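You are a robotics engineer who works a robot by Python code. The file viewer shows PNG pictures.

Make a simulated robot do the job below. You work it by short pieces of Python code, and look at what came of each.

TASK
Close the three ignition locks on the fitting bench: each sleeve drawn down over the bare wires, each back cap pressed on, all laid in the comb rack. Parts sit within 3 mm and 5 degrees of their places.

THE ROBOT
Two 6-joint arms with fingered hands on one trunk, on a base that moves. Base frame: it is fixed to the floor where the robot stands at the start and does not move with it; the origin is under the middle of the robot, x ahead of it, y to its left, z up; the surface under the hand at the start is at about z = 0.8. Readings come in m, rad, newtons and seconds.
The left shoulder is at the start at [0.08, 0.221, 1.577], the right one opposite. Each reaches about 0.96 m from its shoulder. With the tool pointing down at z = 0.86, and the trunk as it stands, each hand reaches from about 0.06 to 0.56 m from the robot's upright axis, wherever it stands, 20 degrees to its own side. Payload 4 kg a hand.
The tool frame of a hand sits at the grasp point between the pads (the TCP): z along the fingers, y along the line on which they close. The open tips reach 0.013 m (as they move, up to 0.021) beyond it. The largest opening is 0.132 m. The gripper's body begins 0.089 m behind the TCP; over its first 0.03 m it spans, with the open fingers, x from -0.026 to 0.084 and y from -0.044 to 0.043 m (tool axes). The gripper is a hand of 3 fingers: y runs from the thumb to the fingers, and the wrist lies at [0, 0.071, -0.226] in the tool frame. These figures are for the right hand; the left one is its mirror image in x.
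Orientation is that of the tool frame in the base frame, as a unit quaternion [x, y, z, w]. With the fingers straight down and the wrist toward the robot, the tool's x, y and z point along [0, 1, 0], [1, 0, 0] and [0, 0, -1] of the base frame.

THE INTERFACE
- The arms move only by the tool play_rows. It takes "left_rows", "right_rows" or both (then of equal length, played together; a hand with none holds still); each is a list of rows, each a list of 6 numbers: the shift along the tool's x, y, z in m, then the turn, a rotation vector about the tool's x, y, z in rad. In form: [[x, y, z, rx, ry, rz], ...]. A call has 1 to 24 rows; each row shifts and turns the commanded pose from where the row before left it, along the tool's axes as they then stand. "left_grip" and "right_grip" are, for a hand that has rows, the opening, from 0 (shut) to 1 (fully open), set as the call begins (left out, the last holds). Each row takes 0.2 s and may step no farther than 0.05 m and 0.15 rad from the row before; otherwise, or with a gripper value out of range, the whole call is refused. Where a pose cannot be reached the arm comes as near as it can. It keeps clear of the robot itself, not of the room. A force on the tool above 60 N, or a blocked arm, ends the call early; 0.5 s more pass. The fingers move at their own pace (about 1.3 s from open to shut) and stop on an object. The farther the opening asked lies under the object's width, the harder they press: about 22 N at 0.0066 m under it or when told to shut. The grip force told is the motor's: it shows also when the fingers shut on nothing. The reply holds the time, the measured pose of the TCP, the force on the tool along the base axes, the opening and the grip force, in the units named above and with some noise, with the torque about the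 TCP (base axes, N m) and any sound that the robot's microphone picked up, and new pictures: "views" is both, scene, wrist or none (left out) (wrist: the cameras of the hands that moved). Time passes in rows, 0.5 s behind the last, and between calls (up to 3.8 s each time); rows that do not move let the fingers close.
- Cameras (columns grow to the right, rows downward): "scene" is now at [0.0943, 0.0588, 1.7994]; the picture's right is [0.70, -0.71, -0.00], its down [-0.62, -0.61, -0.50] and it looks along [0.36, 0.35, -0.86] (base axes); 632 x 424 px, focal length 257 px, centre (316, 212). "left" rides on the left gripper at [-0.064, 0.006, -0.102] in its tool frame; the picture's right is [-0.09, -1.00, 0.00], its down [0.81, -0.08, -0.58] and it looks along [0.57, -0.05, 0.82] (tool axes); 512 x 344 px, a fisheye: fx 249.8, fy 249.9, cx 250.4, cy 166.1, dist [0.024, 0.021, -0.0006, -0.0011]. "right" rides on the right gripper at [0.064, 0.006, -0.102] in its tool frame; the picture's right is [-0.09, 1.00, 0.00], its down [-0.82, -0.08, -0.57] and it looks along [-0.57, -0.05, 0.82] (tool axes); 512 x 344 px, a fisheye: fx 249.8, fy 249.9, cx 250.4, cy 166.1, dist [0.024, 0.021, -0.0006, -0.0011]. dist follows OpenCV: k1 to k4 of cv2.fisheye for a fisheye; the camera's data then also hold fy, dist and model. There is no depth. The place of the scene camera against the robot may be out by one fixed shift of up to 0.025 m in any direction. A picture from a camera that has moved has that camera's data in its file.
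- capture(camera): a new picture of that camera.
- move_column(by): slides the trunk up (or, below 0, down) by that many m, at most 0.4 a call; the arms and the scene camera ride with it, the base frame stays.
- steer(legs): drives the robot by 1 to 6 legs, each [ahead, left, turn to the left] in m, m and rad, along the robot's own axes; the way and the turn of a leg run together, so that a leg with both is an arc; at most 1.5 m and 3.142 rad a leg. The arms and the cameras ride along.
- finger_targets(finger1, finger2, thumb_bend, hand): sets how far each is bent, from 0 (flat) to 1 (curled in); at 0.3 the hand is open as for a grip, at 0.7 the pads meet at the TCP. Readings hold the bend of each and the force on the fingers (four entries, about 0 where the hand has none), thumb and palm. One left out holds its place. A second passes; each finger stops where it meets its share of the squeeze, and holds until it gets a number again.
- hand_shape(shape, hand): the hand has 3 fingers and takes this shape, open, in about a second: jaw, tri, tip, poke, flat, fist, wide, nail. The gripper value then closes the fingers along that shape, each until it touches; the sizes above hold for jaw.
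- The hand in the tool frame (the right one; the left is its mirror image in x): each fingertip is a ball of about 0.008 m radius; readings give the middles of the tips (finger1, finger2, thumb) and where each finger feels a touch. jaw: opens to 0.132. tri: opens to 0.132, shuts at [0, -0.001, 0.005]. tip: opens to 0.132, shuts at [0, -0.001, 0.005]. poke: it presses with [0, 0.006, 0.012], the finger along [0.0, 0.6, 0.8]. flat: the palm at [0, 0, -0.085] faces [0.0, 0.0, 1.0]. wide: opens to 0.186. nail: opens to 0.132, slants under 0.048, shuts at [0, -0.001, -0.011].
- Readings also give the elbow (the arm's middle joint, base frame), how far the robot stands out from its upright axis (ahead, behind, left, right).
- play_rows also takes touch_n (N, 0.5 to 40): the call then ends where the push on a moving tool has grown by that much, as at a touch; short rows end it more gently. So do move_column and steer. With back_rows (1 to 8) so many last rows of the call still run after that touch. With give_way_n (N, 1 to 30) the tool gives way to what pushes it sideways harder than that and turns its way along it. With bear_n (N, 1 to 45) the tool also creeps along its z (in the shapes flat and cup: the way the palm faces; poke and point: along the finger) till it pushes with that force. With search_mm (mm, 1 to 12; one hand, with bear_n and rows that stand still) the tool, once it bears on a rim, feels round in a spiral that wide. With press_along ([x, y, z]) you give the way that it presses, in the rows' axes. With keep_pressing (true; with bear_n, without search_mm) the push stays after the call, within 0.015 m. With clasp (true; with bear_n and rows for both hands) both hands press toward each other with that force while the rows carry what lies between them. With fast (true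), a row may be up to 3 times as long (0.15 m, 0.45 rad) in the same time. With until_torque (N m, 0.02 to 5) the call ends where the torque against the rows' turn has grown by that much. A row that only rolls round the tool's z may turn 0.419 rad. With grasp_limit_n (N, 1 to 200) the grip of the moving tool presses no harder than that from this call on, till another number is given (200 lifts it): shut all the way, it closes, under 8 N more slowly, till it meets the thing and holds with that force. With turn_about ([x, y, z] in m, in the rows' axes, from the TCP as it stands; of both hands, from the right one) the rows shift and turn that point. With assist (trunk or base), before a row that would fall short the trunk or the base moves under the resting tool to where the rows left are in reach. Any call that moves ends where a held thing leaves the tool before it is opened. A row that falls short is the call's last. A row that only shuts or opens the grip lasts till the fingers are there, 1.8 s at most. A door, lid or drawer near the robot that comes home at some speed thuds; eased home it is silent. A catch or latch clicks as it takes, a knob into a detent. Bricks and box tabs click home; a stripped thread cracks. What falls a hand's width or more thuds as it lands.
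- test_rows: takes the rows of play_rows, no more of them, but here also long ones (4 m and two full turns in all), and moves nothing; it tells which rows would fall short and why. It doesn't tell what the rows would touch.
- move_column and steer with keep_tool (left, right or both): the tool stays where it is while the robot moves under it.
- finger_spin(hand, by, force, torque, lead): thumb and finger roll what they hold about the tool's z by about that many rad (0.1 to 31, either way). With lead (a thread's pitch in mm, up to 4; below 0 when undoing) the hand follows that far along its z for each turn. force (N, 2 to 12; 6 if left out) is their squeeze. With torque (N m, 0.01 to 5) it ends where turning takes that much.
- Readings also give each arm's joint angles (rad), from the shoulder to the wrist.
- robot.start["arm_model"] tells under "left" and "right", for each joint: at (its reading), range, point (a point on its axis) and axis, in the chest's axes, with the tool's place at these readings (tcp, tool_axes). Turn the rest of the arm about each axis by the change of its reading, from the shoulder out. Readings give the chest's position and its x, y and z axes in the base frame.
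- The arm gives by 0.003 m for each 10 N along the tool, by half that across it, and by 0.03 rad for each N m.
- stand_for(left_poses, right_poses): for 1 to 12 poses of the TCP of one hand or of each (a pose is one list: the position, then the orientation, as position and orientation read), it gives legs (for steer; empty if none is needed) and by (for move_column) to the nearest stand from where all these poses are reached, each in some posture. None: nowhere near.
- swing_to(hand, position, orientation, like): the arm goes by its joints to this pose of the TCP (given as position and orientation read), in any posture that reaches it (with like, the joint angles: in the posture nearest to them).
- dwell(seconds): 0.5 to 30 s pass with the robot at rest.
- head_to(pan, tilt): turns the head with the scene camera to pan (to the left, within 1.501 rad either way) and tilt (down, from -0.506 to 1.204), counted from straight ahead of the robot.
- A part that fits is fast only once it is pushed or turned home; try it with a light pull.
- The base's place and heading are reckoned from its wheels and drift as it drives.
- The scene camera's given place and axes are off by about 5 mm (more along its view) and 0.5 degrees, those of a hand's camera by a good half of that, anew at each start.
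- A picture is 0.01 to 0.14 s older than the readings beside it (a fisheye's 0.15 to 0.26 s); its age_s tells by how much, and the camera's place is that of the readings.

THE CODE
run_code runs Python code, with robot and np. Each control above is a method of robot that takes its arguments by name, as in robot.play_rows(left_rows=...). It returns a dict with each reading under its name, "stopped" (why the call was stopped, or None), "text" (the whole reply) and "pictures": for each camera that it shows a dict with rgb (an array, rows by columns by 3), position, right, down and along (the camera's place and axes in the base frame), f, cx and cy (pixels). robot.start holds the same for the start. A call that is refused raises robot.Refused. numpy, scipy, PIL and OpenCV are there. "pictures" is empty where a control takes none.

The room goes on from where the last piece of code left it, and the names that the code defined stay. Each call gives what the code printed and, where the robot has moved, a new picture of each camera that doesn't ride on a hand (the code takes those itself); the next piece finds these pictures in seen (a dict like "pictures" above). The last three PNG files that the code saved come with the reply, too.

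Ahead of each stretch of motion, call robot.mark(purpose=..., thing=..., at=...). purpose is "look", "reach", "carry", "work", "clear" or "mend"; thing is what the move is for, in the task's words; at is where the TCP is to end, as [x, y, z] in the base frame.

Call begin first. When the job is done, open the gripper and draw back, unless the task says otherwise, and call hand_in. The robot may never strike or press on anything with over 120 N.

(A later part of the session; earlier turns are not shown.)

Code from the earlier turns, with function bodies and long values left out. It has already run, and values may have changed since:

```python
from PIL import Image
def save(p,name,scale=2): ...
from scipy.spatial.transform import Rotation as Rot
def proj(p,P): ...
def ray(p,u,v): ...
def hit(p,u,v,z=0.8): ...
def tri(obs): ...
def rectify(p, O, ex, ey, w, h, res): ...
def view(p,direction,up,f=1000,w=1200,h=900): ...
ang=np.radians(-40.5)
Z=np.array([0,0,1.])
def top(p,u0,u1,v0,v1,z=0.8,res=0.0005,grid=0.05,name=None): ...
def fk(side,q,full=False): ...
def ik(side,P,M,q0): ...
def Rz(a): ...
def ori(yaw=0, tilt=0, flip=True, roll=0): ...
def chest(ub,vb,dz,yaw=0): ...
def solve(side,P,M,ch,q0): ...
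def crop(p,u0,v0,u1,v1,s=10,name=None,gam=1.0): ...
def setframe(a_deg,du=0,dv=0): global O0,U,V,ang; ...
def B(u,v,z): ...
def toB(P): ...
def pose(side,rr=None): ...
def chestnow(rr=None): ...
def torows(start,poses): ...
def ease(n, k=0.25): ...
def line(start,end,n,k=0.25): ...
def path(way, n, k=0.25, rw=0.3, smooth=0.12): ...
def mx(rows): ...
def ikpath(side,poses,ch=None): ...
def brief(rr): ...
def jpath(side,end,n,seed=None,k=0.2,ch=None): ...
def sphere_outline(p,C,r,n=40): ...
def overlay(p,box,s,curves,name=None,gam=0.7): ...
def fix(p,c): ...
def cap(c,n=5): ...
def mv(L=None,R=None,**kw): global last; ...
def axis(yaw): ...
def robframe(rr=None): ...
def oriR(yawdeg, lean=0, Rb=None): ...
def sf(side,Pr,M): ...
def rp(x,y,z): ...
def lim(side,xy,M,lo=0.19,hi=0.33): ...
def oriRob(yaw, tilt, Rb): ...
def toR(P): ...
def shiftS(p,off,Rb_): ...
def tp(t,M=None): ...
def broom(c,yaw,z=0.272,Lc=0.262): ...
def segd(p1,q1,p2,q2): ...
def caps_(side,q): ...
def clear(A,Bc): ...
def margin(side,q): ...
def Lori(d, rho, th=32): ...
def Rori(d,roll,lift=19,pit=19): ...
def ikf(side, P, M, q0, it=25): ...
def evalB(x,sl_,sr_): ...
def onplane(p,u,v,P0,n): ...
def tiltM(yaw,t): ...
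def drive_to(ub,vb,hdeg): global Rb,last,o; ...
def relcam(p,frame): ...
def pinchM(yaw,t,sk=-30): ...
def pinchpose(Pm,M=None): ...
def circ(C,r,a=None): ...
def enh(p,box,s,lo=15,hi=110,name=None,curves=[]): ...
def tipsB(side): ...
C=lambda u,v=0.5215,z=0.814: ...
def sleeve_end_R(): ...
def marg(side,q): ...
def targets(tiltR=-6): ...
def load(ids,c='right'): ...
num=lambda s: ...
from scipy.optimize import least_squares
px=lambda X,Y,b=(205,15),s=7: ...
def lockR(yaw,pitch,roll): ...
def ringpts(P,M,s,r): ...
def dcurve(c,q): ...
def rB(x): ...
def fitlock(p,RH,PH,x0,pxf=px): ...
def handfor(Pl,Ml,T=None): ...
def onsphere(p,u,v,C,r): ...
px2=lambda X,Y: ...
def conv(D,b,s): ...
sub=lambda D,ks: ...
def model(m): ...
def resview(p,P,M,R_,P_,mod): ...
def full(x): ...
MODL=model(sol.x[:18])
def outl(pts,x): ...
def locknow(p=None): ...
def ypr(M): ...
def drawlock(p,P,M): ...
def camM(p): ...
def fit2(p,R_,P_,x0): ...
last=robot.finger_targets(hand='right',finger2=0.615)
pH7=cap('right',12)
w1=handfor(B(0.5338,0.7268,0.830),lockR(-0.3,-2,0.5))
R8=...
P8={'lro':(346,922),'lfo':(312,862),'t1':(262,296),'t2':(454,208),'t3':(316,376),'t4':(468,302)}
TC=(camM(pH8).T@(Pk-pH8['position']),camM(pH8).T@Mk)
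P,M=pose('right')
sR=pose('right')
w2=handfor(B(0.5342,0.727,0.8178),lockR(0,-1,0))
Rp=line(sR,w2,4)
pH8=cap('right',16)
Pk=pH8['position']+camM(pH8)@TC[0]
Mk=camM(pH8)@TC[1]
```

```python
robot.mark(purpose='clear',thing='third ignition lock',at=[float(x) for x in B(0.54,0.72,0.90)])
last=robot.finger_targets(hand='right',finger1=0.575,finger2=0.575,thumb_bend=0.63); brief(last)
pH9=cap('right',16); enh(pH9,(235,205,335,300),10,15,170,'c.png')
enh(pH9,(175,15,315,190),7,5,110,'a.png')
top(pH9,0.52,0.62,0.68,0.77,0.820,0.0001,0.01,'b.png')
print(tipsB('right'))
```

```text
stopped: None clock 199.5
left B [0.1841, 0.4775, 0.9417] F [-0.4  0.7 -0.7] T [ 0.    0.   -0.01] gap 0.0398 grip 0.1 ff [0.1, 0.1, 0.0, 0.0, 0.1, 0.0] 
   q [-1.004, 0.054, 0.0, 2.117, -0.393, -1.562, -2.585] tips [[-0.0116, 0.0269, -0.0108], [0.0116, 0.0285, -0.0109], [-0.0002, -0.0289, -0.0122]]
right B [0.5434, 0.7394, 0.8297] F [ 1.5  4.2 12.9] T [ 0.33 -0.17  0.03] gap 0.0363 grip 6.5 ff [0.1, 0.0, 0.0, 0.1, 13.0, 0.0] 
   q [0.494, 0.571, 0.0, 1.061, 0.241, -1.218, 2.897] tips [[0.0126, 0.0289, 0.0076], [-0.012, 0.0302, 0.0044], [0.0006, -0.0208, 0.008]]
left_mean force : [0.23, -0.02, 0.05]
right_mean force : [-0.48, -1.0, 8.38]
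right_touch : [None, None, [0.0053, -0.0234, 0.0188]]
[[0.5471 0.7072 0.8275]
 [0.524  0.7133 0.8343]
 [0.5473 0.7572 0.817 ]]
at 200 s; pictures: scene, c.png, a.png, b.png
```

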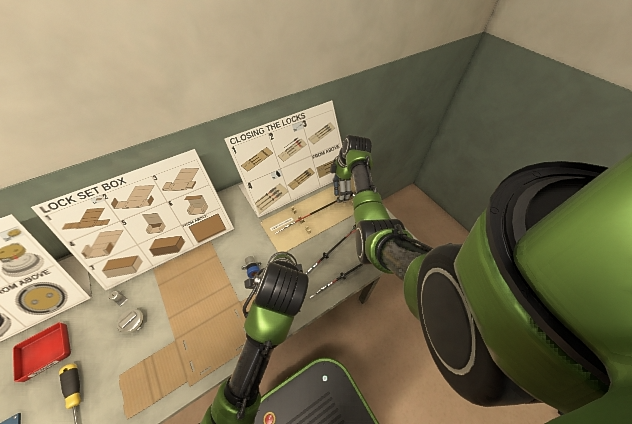

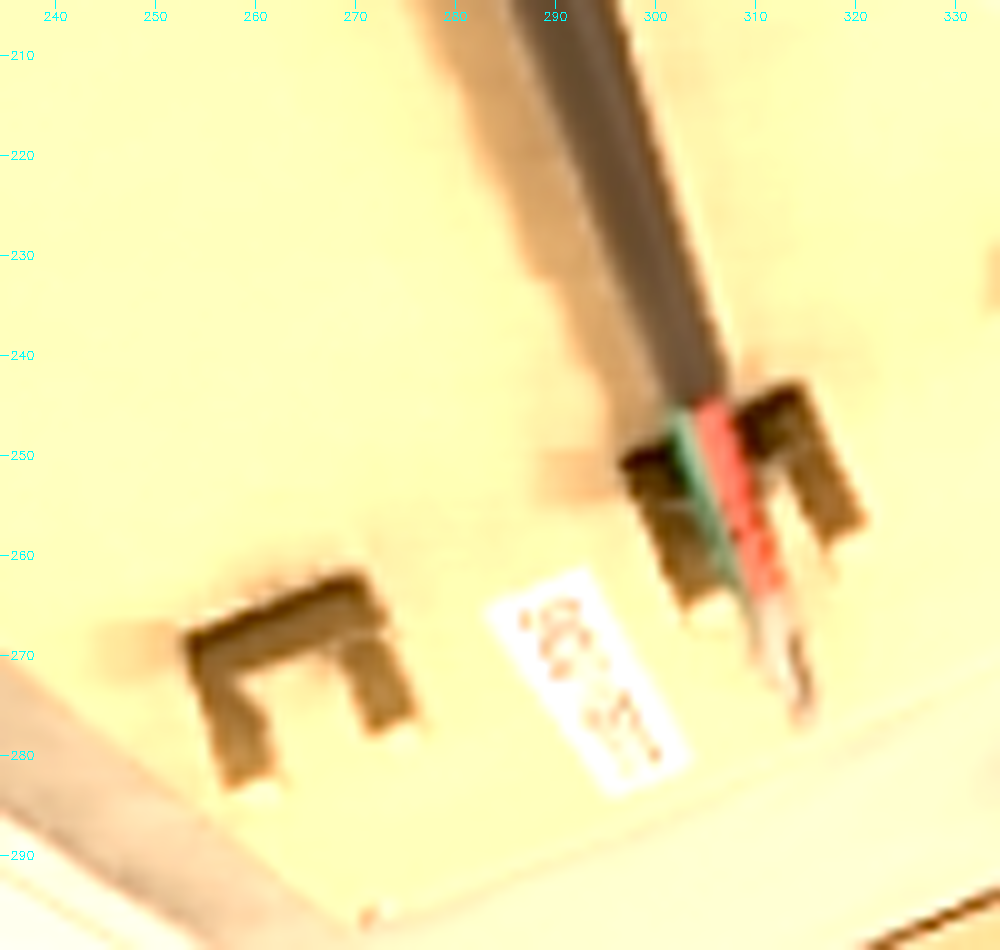

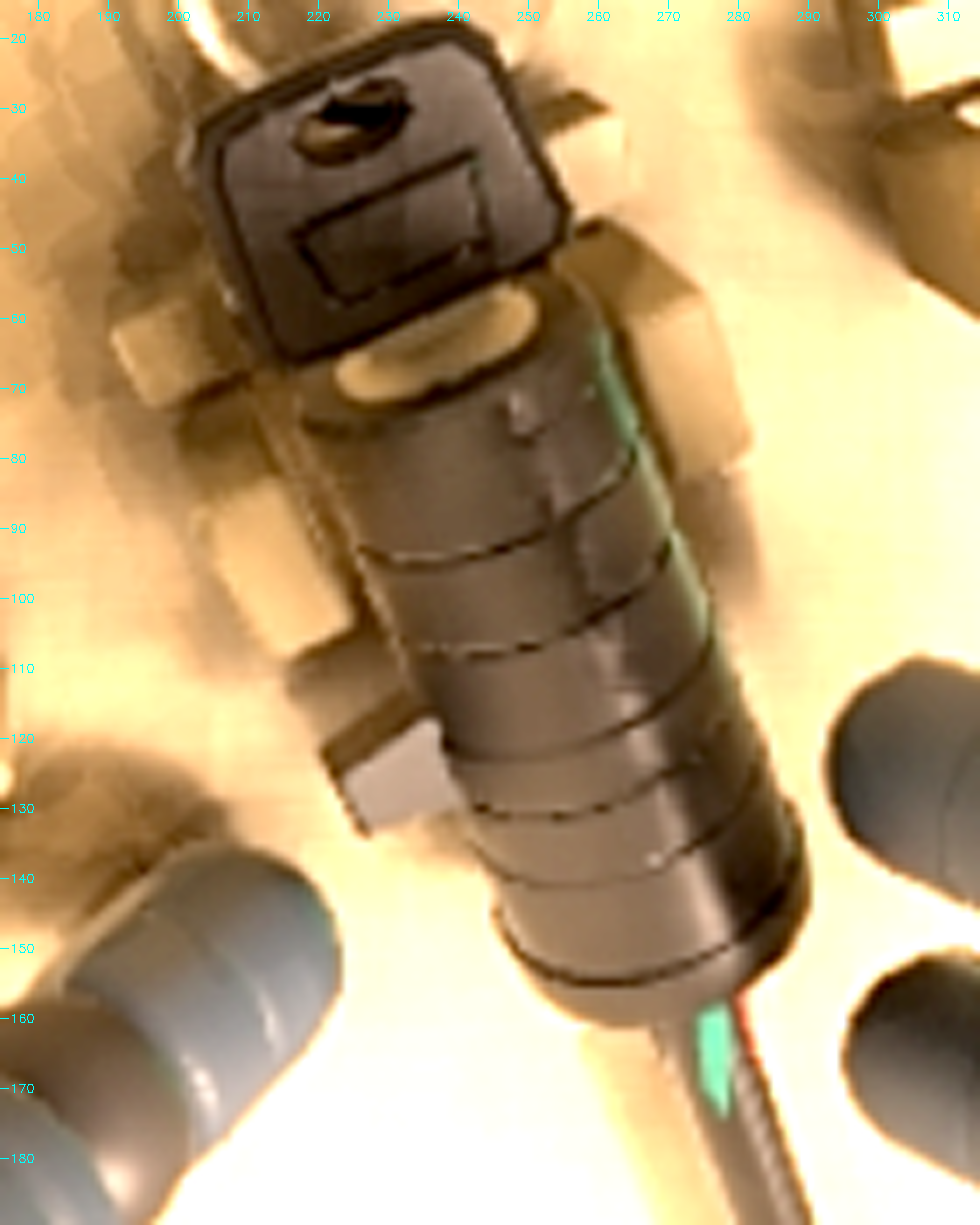

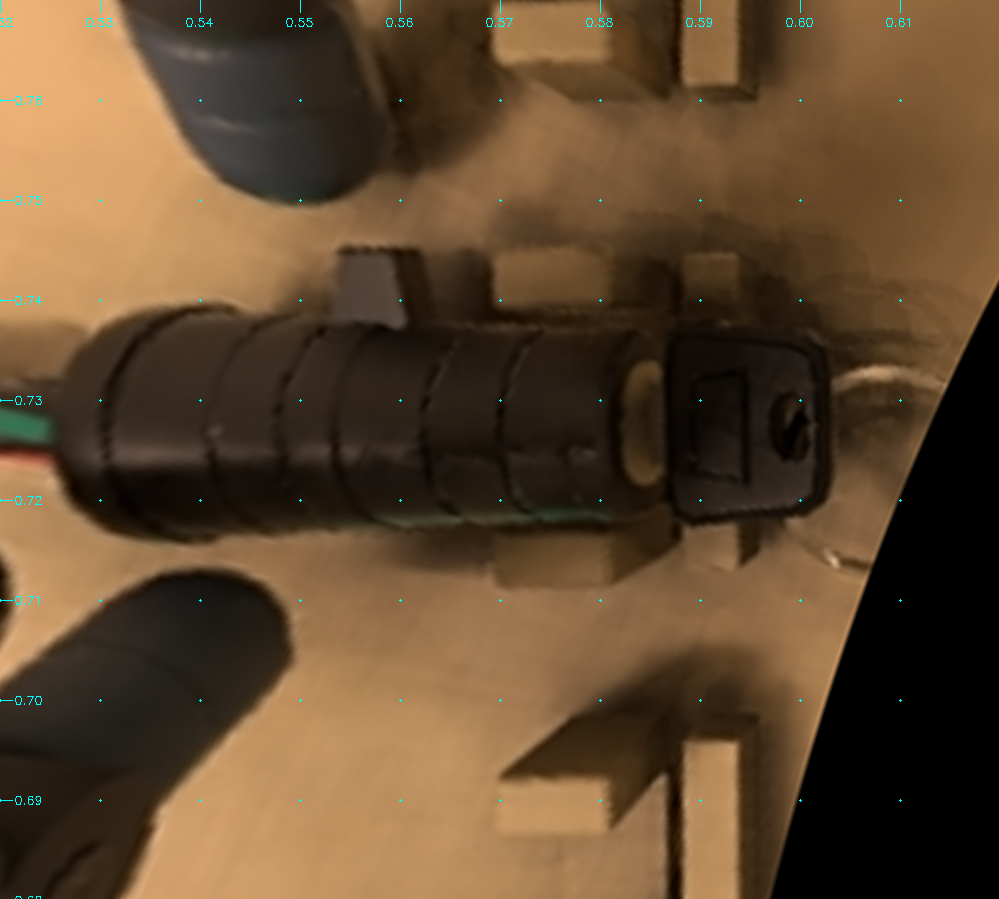

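```python
R9={'rear':[(630,1028),(550,1008),(750,985)],'rim':[(610,985),(497,912),(545,968),(720,950),(795,860)],'g4':[(570,886),(690,848)],'g3':[(550,820),(470,803),(660,785)],'g2':[(520,763),(445,740),(660,705)],'g1':[(480,653),(420,645),(620,608)],'g0':[(440,566),(365,550),(590,498)],'front':[(380,438),(300,422),(560,345)]}
P9={'lro':(364,836),'lfo':(338,785),'t1':(296,237),'t2':(474,153),'t3':(342,303),'t4':(488,238)}
Pk,Mk=fit2(pH9,conv(R9,(175,15),7),conv(P9,(175,15),7),[534,727,816,0,0,0])
enh(pH9,(175,15,315,190),7,5,110,'a.png',drawlock(pH9,Pk,Mk))
print('front',toB(Pk+Mk[:,0]*0.0489))
for nm,q in dict(postP_rear=(288,662),postP_rear2=(352,628),postM_rear=(690,484),postM_front=(700,287),wall=(165,408)).items(): print(nm,toB(hit(pH9,*px(*q,(175,15),7),0.820 if nm!='wall' else 0.812)))
```

```text
fit [533.4 727.5 816.1  -0.3  -1.2   2.7] 0.59
front [0.5823 0.7272 0.8151]
postP_rear [0.5689 0.7442 0.82  ]
postP_rear2 [0.5692 0.7396 0.82  ]
postM_rear [0.569  0.7161 0.82  ]
postM_front [0.5815 0.7116 0.82  ]
wall [0.5852 0.7445 0.812 ]
at 200 s; pictures: a.png
```

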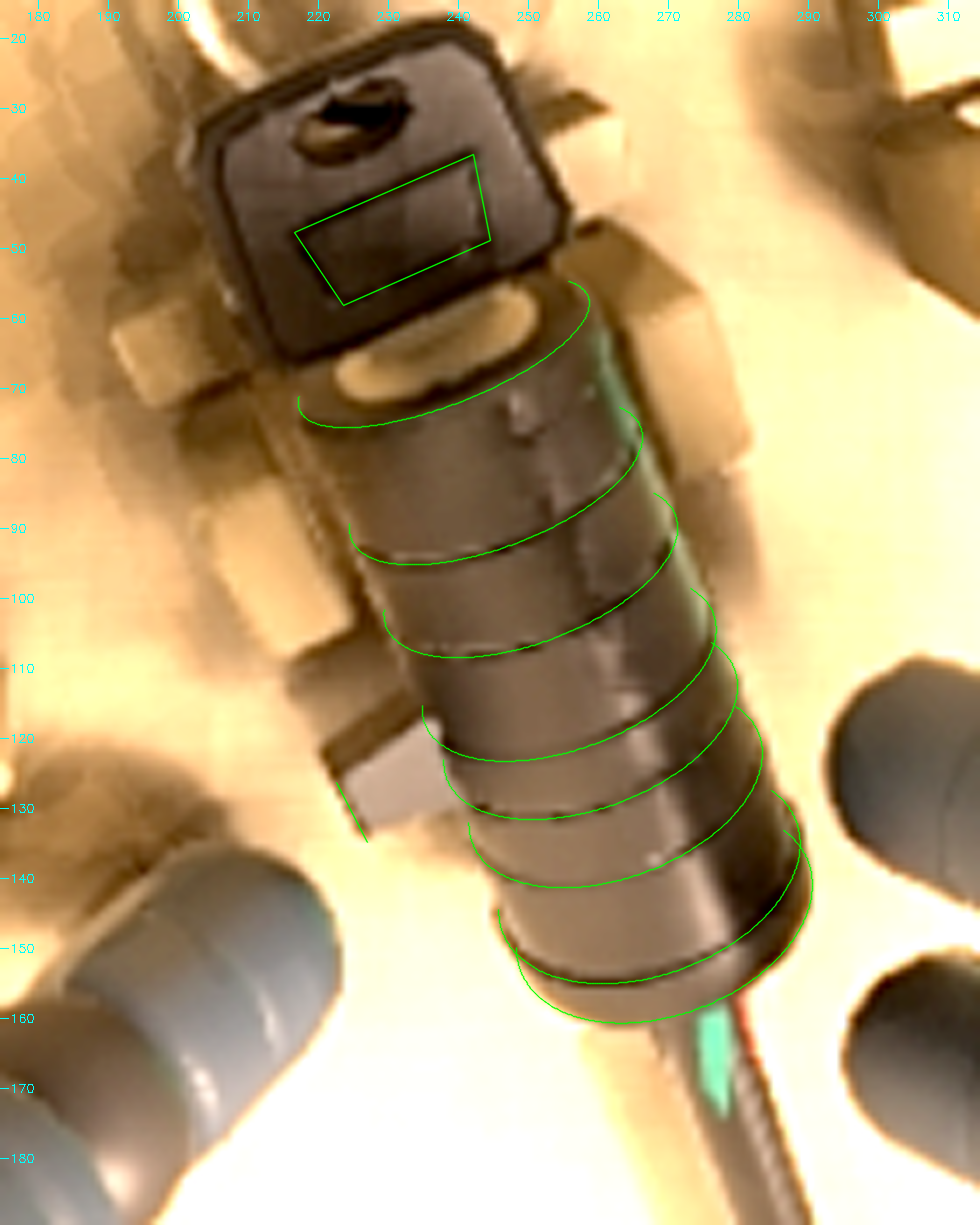

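```python
def predrive(ps,ub,vb,hdeg):
    o,Rb=robframe(); h=last['robot x, y, heading'][2]; hg=ang+np.radians(hdeg); Rr_=Rz(h-hg); og=B(ub,vb,0); o=np.array([o[0],o[1],0])
    return (o+Rr_@(ps[0]-og),Rr_@ps[1])
MP=pinchM(0,2,-29)
G=(0.155,0.135,80)
hR=predrive((B(0.562,0.466,0.885),ori(0,-12)),*G); hL=predrive(pinchpose(B(0.35,0.466,0.885),MP),*G)
print(toB(hR[0]),toB(hL[0]))
sR=pose('right'); sL=pose('left')
Rp=path([sR,(sR[0]+Z*0.045,sR[1]),(B(0.52,0.68,0.90),ori(-3,-12)),hR],18,smooth=0.07); Lp=[sL]*6+line(sL,hL,12)
print(mx(torows(sR,Rp)),mx(torows(sL,Lp))); print(np.round([toB(p[0]) for p in Rp[:8]],3)); print(np.round(ikpath('right',Rp)[[0,4,8,12,17]],2)); print(np.round(ikpath('left',Lp)[[17]],2))
```

```text
[0.4155 0.5249 0.885 ] [0.1997 0.4959 0.8898]
(18, np.float64(0.0221), np.float64(0.074)) (18, np.float64(0.0058), np.float64(0.001))
[[0.543 0.739 0.835]
 [0.543 0.739 0.846]
 [0.543 0.738 0.861]
 [0.541 0.733 0.874]
 [0.536 0.721 0.883]
 [0.53  0.706 0.889]
 [0.525 0.692 0.895]
 [0.517 0.677 0.898]]
[[ 0.49  0.59  0.    1.04  0.24 -1.22  2.9   0.  ]
 [ 0.52  0.49  0.    1.33  0.31 -1.36  2.87  0.  ]
 [ 0.59  0.26  0.    1.7   0.51 -1.44  2.7   0.  ]
 [ 0.6   0.05  0.    1.95  0.56 -1.52  2.64  0.  ]
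 [ 0.61 -0.14  0.    2.13  0.6  -1.56  2.57  0.  ]]
[[-0.97  0.06  0.    1.95 -0.38 -1.39 -2.55  0.  ]]
at 200 s; pictures: none, as the robot has not moved
```

```python
robot.mark(purpose='clear',thing='third ignition lock',at=[float(x) for x in hR[0]])
mv(L=Lp,R=Rp,right_grip=0.3)
robot.mark(purpose='reach',thing='first ignition lock',at=[float(x) for x in B(0.562,0.466,0.885)])
drive_to(*G); brief(last)
pR=cap('right',12); pL=cap('left',12); pS=cap('scene',6)
save(pR,'a.png'); save(pL,'b.png'); save(pS,'c.png')
```

```text
stopped: None clock 203.6
left B [0.2004, 0.4963, 0.8896] F [0.7 0.2 1.2] T [ 0.03 -0.02  0.  ] gap 0.0398 grip 0.0 ff [0.0, 0.1, 0.1, 0.1, 0.0, 0.0] 
   q [-0.983, 0.054, 0.0, 1.951, -0.386, -1.401, -2.538] tips [[-0.0116, 0.0269, -0.0108], [0.0116, 0.0285, -0.0109], [-0.0002, -0.0289, -0.0122]]
right B [0.4147, 0.5205, 0.8811] F [1.1 0.1 0.4] T [-0.01 -0.02  0.04] gap 0.0391 grip 0.1 ff [0.0, 0.0, 0.1, 0.0, 0.0, 0.0] 
   q [0.627, -0.15, 0.0, 2.135, 0.606, -1.574, 2.557] tips [[0.0126, 0.028, 0.0052], [-0.0124, 0.0273, 0.0049], [-0.0004, -0.0294, 0.0047]]
left joints allow a turn about the tool's z of : [0.349, -1.047]
right joints allow a turn about the tool's z of : [0.349, -0.698]
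leg [ 0.0062 -0.0945] -0.14459494546223983
None [0.1594 0.1346 0.    ] 80.43515832061838
stopped: None clock 205.7
left B [0.3463, 0.4678, 0.8901] F [-0.7 -0.2 -0.7] T [ 0.    0.   -0.03] gap 0.0398 grip 0.0 ff [0.0, 0.1, 0.1, 0.0, 0.0, 0.1] 
   q [-0.984, 0.054, 0.0, 1.953, -0.391, -1.403, -2.539] tips [[-0.0116, 0.0269, -0.0108], [0.0116, 0.0285, -0.0109], [-0.0002, -0.0289, -0.0122]]
right B [0.5618, 0.4629, 0.8822] F [ 0.1 -0.2 -0.1] T [0.03 0.01 0.04] gap 0.0391 grip 0.1 ff [0.1, 0.1, 0.0, 0.0, 0.1, 0.0] 
   q [0.627, -0.147, 0.0, 2.133, 0.606, -1.578, 2.562] tips [[0.0126, 0.028, 0.0052], [-0.0124, 0.0273, 0.0049], [-0.0004, -0.0294, 0.0047]]
at 206 s; pictures: scene, a.png, b.png, c.png
```

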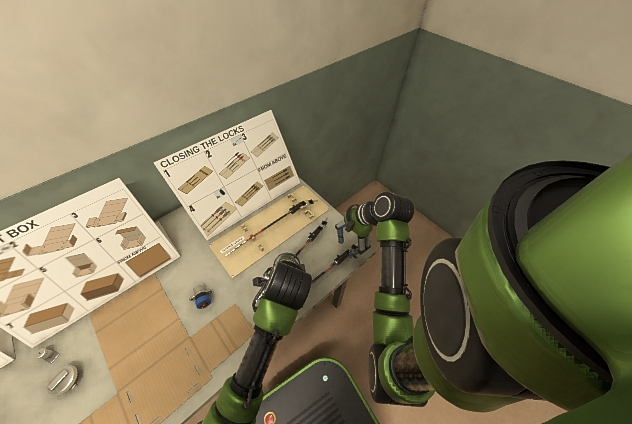

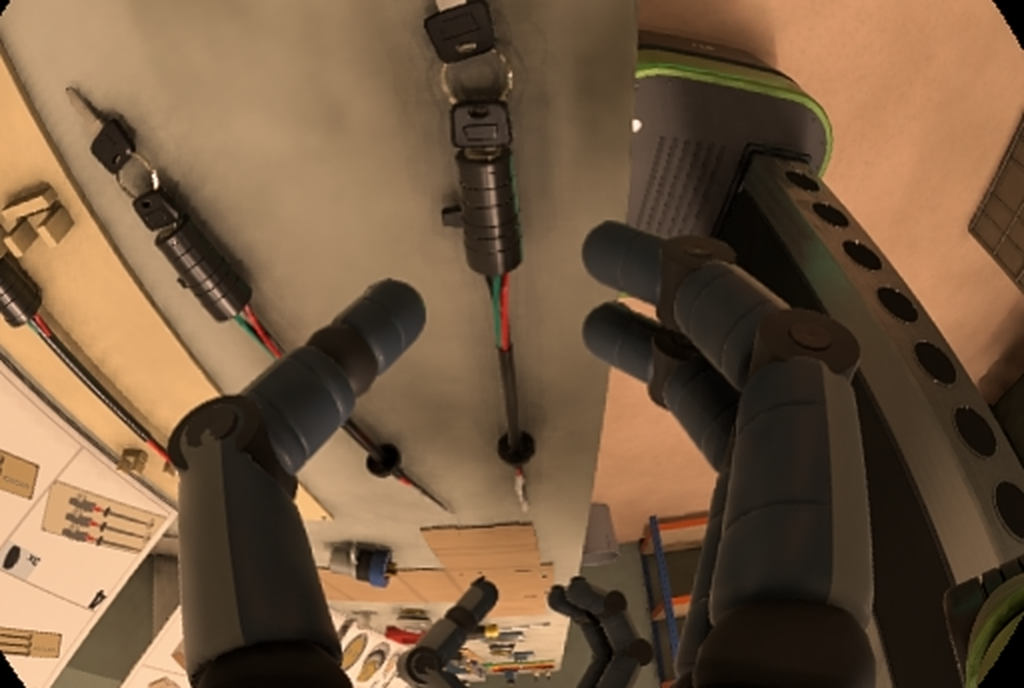

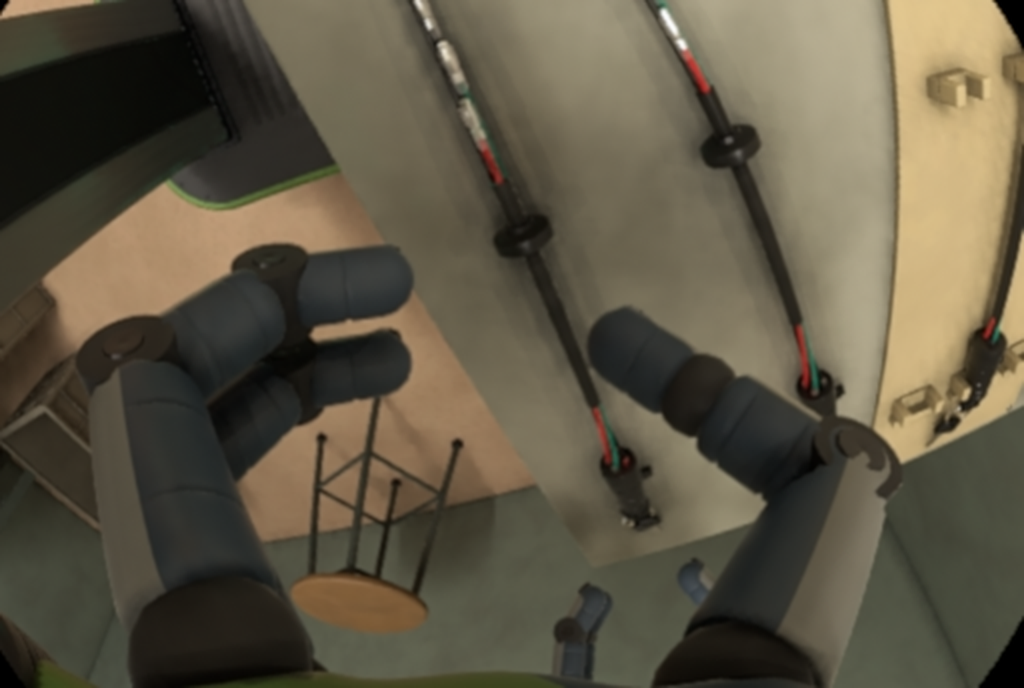

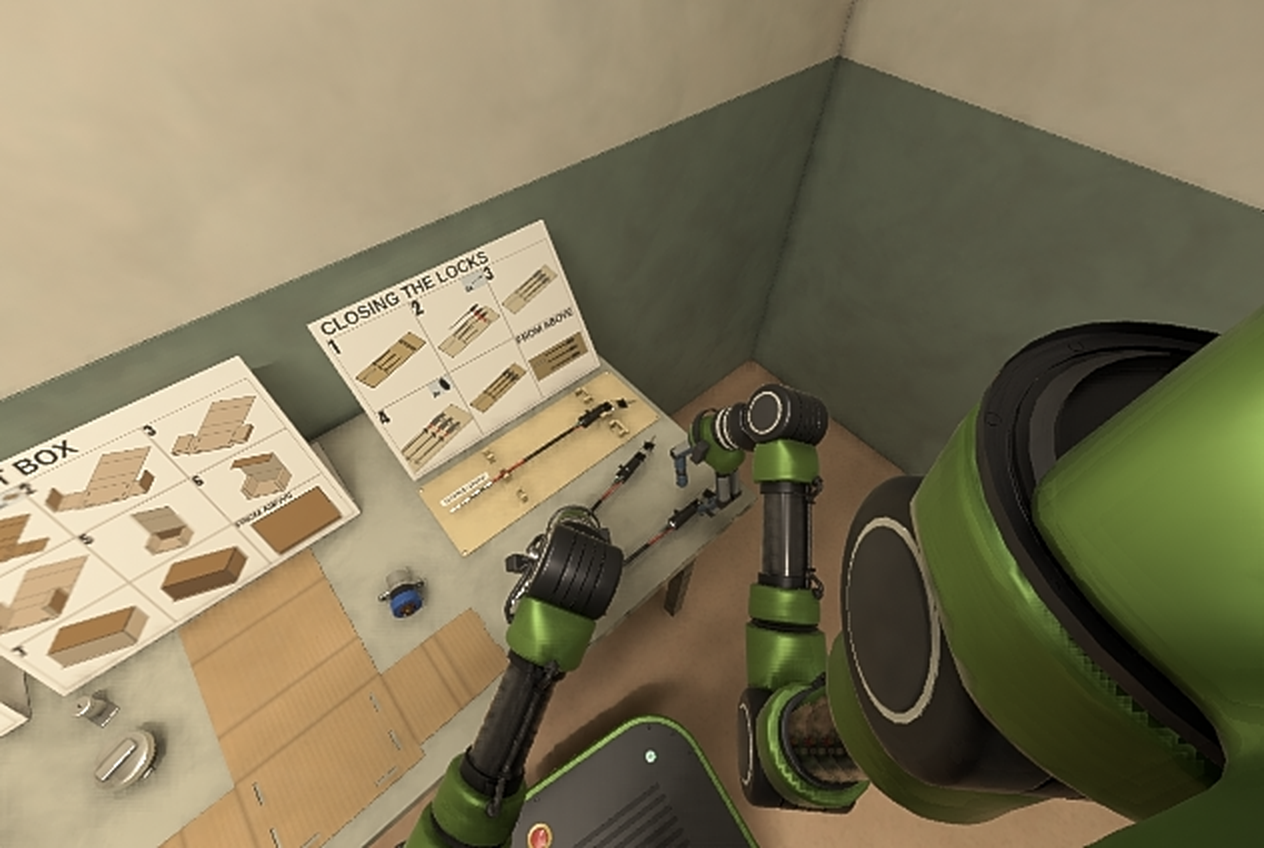

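```python
pR=cap('right',20); pL=cap('left',20)
def gam(im,hi=130): return (255*np.clip(im/hi,0,1)**0.75).astype(np.uint8)
a=top(pR,0.44,0.64,0.43,0.50,0.8108,0.00015,0.01); b=top(pL,0.30,0.50,0.43,0.50,0.808,0.00015,0.01)
Image.fromarray(gam(np.vstack([a,b]))).save('a.png')
a=enh(pR,(210,40,275,180),8,5,110); b=enh(pL,(235,75,300,215),8,10,130)
Image.fromarray(np.hstack([a,b])).save('b.png')
a=enh(pR,(235,200,280,260),12,5,130); b=enh(pL,(285,195,330,255),12,10,130)
Image.fromarray(np.hstack([a,b])).save('c.png')
```

```text
at 206 s; pictures: a.png, b.png, c.png
```

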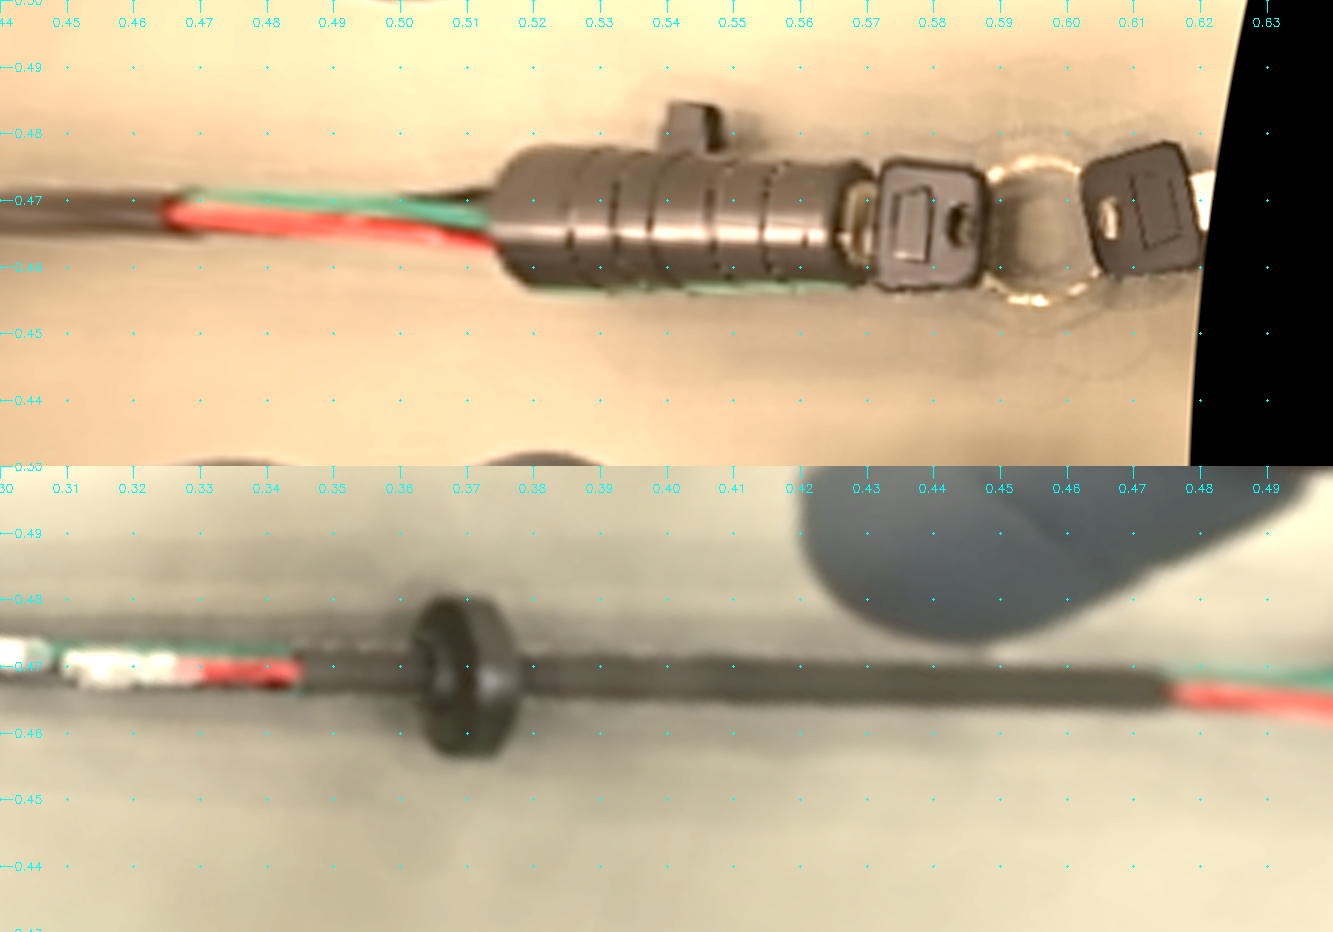

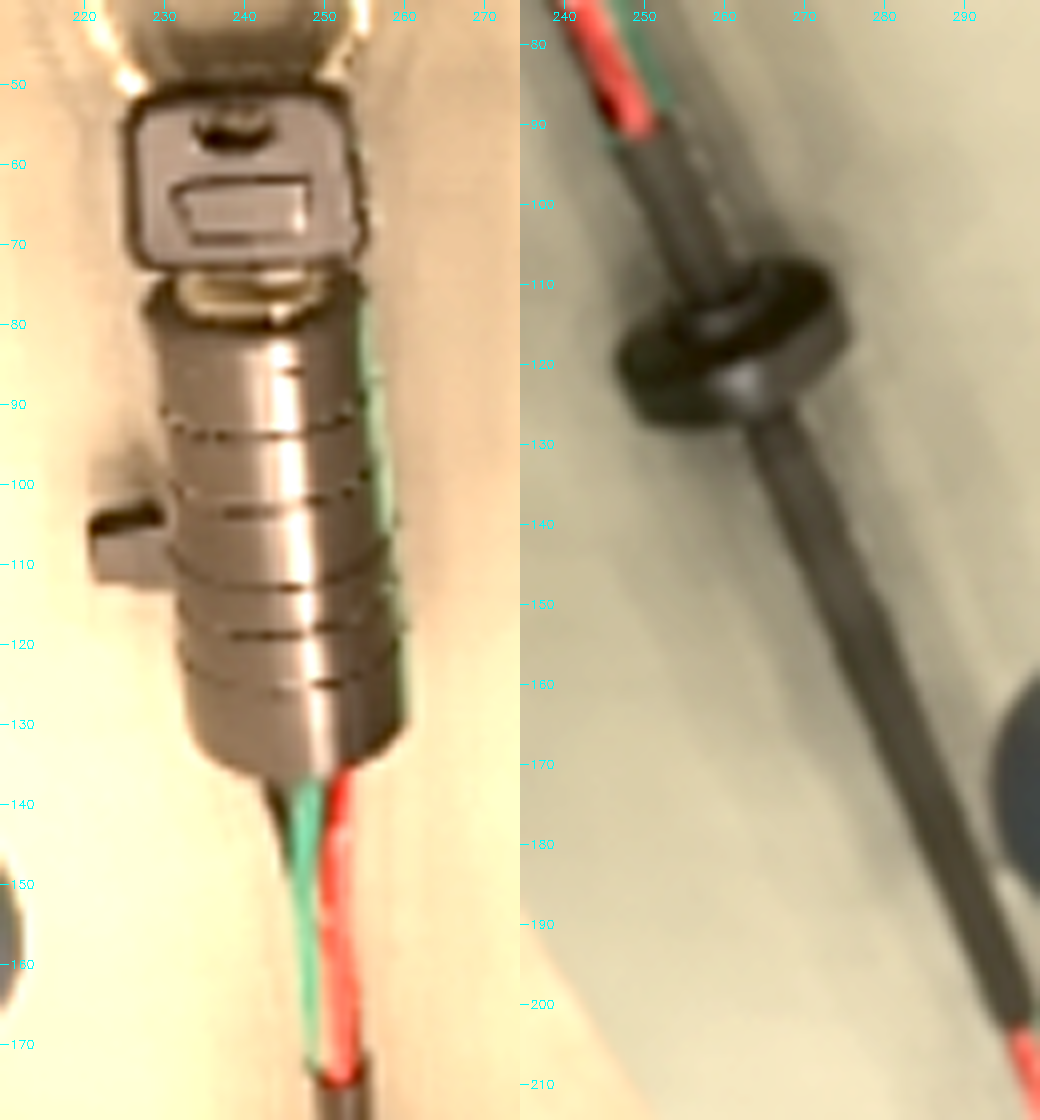

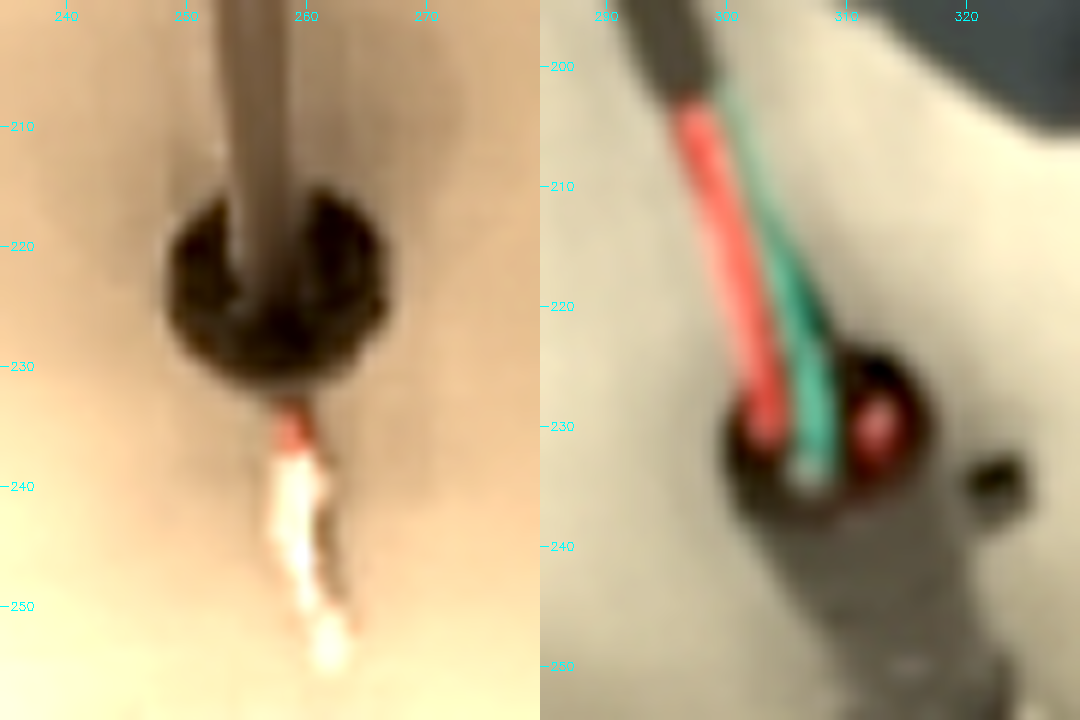

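```python
Ra={'g4':[(300,688),(200,672),(380,672)],'g3':[(290,636),(190,620),(375,615)],'g2':[(285,588),(175,562),(385,552)],'g1':[(270,513),(360,492)],'g0':[(260,437),(175,425),(350,420)],'front':[(255,340),(146,312),(360,290)]}
Pa={'lro':(96,580),'lfo':(93,540),'t1':(171,190),'t2':(308,179),'t3':(192,240),'t4':(305,236)}
Ra_,Pa_=conv(Ra,(210,40),8),conv(Pa,(210,40),8)
f=lambda q: resview(pR,B(q[0]*1e-3,q[1]*1e-3,0.8108),lockR(q[2],-1,q[3]),Ra_,Pa_,MODL)
s=least_squares(f,[521,467,0,0]); print(s.x,np.std(s.fun))
P1,M1=fit2(pR,Ra_,Pa_,[521,467,811,0,0,0])
for nm,a,b in [('sleeve front',(251.8,174.5),(296.7,202.5)),('cap',(257.5,222.5),(261.2,117.5)),('red/white',(258.7,236.8),(241.2,69))]:
    X,e=tri([(pR,*a),(pL,*b)]); print(nm,toB(X),e)
print('rear end',toB(hit(pL,250,90.5,0.810)),'cap rear hole',toB(hit(pL,259,113,0.8115)))
enh(pR,(210,40,275,180),8,5,110,'a.png',drawlock(pR,B(s.x[0]*1e-3,s.x[1]*1e-3,0.8108),lockR(s.x[2],-1,s.x[3])))
enh(pL,(235,75,290,140),14,10,130,'b.png',[proj(pL,circ(B(u,0.4685,0.8115),0.012)) for u in (0.366,0.371)])
```

```text
[520.0357 466.5055  -0.5911  -9.4703] 0.46941695846556003
fit [518.7 466.9 809.1  -0.8  -1.8  -8.9] 0.43
sleeve front [0.469  0.4675 0.8136] [array([0.6, 0. ]), array([ 0.6, -0.1])]
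cap [0.3689 0.4691 0.8089] [array([0.3, 0. ]), array([ 0.4, -0.1])]
red/white [0.3261 0.4706 0.8082] [array([0., 0.]), array([ 0., -0.])]
rear end [0.3438 0.4699 0.81  ] cap rear hole [0.3634 0.469  0.8115]
at 206 s; pictures: a.png, b.png
```

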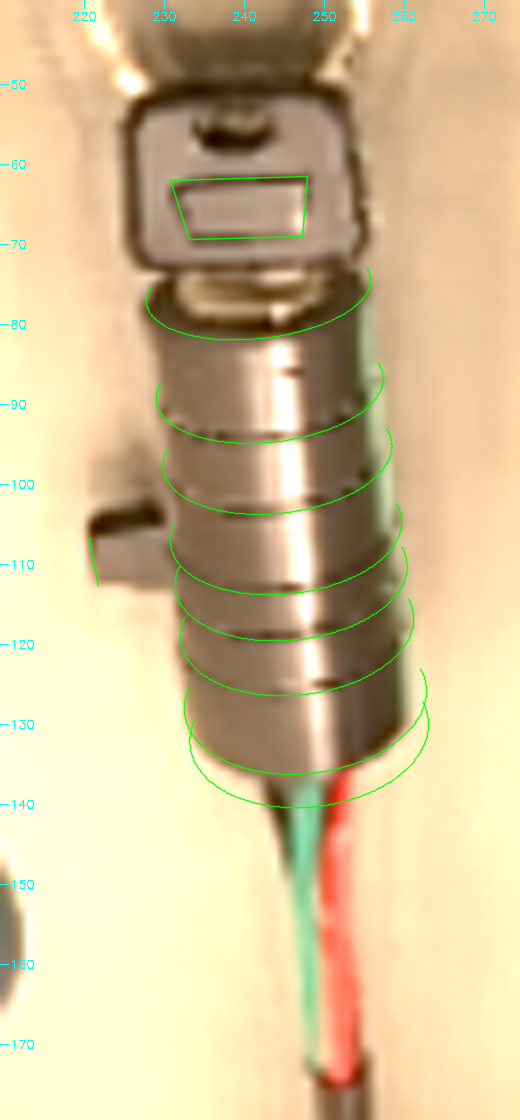

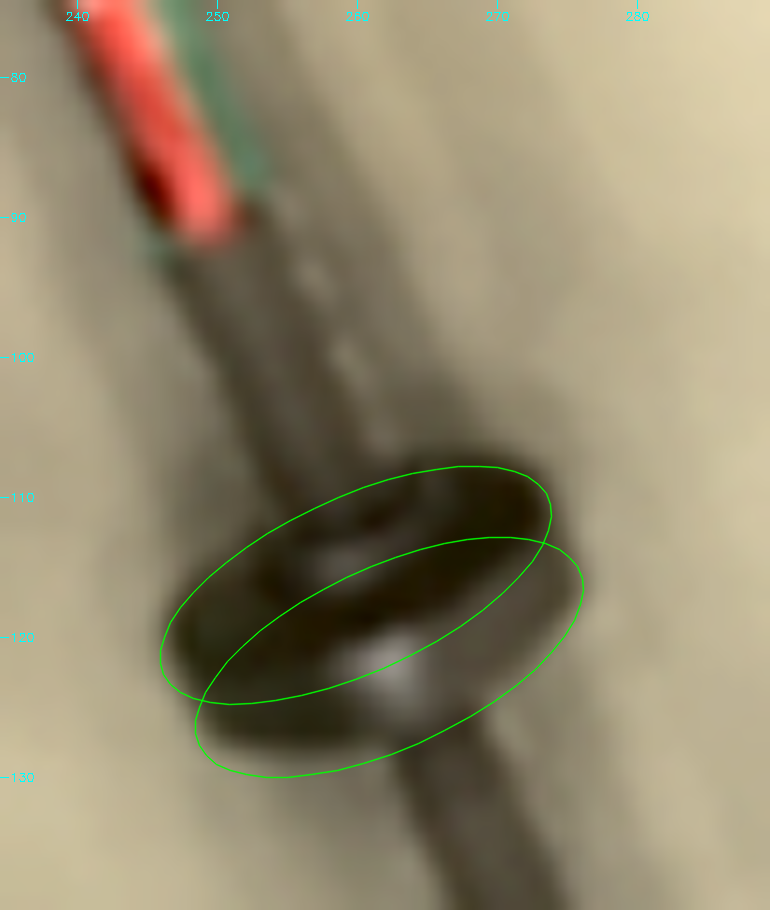

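```python
yw1=-0.7
MP=pinchM(yw1,2,-29)
eR=(B(0.5555,0.4662,0.8183),ori(yw1,-12)); eL=pinchpose(B(0.3535,0.4696,0.8127),MP)
robot.mark(purpose='reach',thing='first ignition lock',at=[float(x) for x in eR[0]])
last=robot.finger_targets(hand='left',finger1=0.2,finger2=0.65,thumb_bend=0.65)
sR=pose('right'); sL=pose('left')
Rp=path([sR,(eR[0]+Z*0.03,eR[1]),eR],9); Lp=path([sL,(eL[0]+Z*0.035,eL[1]),eL],9)
mv(L=Lp,R=Rp,right_grip=0.3)
pR=cap('right',16); pL=cap('left',16); print(tipsB('left'),tipsB('right'))
enh(pR,(205,75,305,230),7,5,110,'a.png'); enh(pL,(190,100,320,240),7,10,110,'b.png')
a=top(pR,0.50,0.60,0.43,0.50,0.8108,0.0001,0.01); b=top(pL,0.32,0.42,0.435,0.505,0.809,0.0001,0.01)
Image.fromarray(gam(np.vstack([a,b]))).save('c.png')
```

```text
stopped: None clock 209.3
left B [0.3473, 0.4724, 0.8182] F [-0.9  1.2  0.4] T [-0.01  0.    0.02] gap 0.086 grip 0.1 ff [0.0, 0.1, 0.0, 0.0, 0.0, 0.0] 
   q [-0.974, 0.016, 0.0, 1.78, -0.407, -1.197, -2.47] tips [[-0.0111, 0.0825, 0.0012], [0.0124, 0.0174, 0.0049], [-0.0005, -0.0168, 0.0048]]
right B [0.5542, 0.4653, 0.8183] F [-0.7  0.7 -0.2] T [0.01 0.02 0.  ] gap 0.0391 grip 0.1 ff [0.1, 0.0, 0.1, 0.0, 0.2, 0.1] 
   q [0.604, -0.201, 0.0, 1.99, 0.606, -1.386, 2.466] tips [[0.0126, 0.028, 0.0052], [-0.0124, 0.0273, 0.0049], [-0.0004, -0.0294, 0.0047]]
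left joints allow a turn about the tool's z of : [0.349, -1.396]
right joints allow a turn about the tool's z of : [0.349, -1.047]
[[0.297  0.4061 0.8152]
 [0.3497 0.4512 0.8134]
 [0.3553 0.4873 0.8137]] [[0.5651 0.4372 0.8106]
 [0.5408 0.4381 0.8162]
 [0.5531 0.4947 0.8137]]
at 209 s; pictures: scene, a.png, b.png, c.png
```

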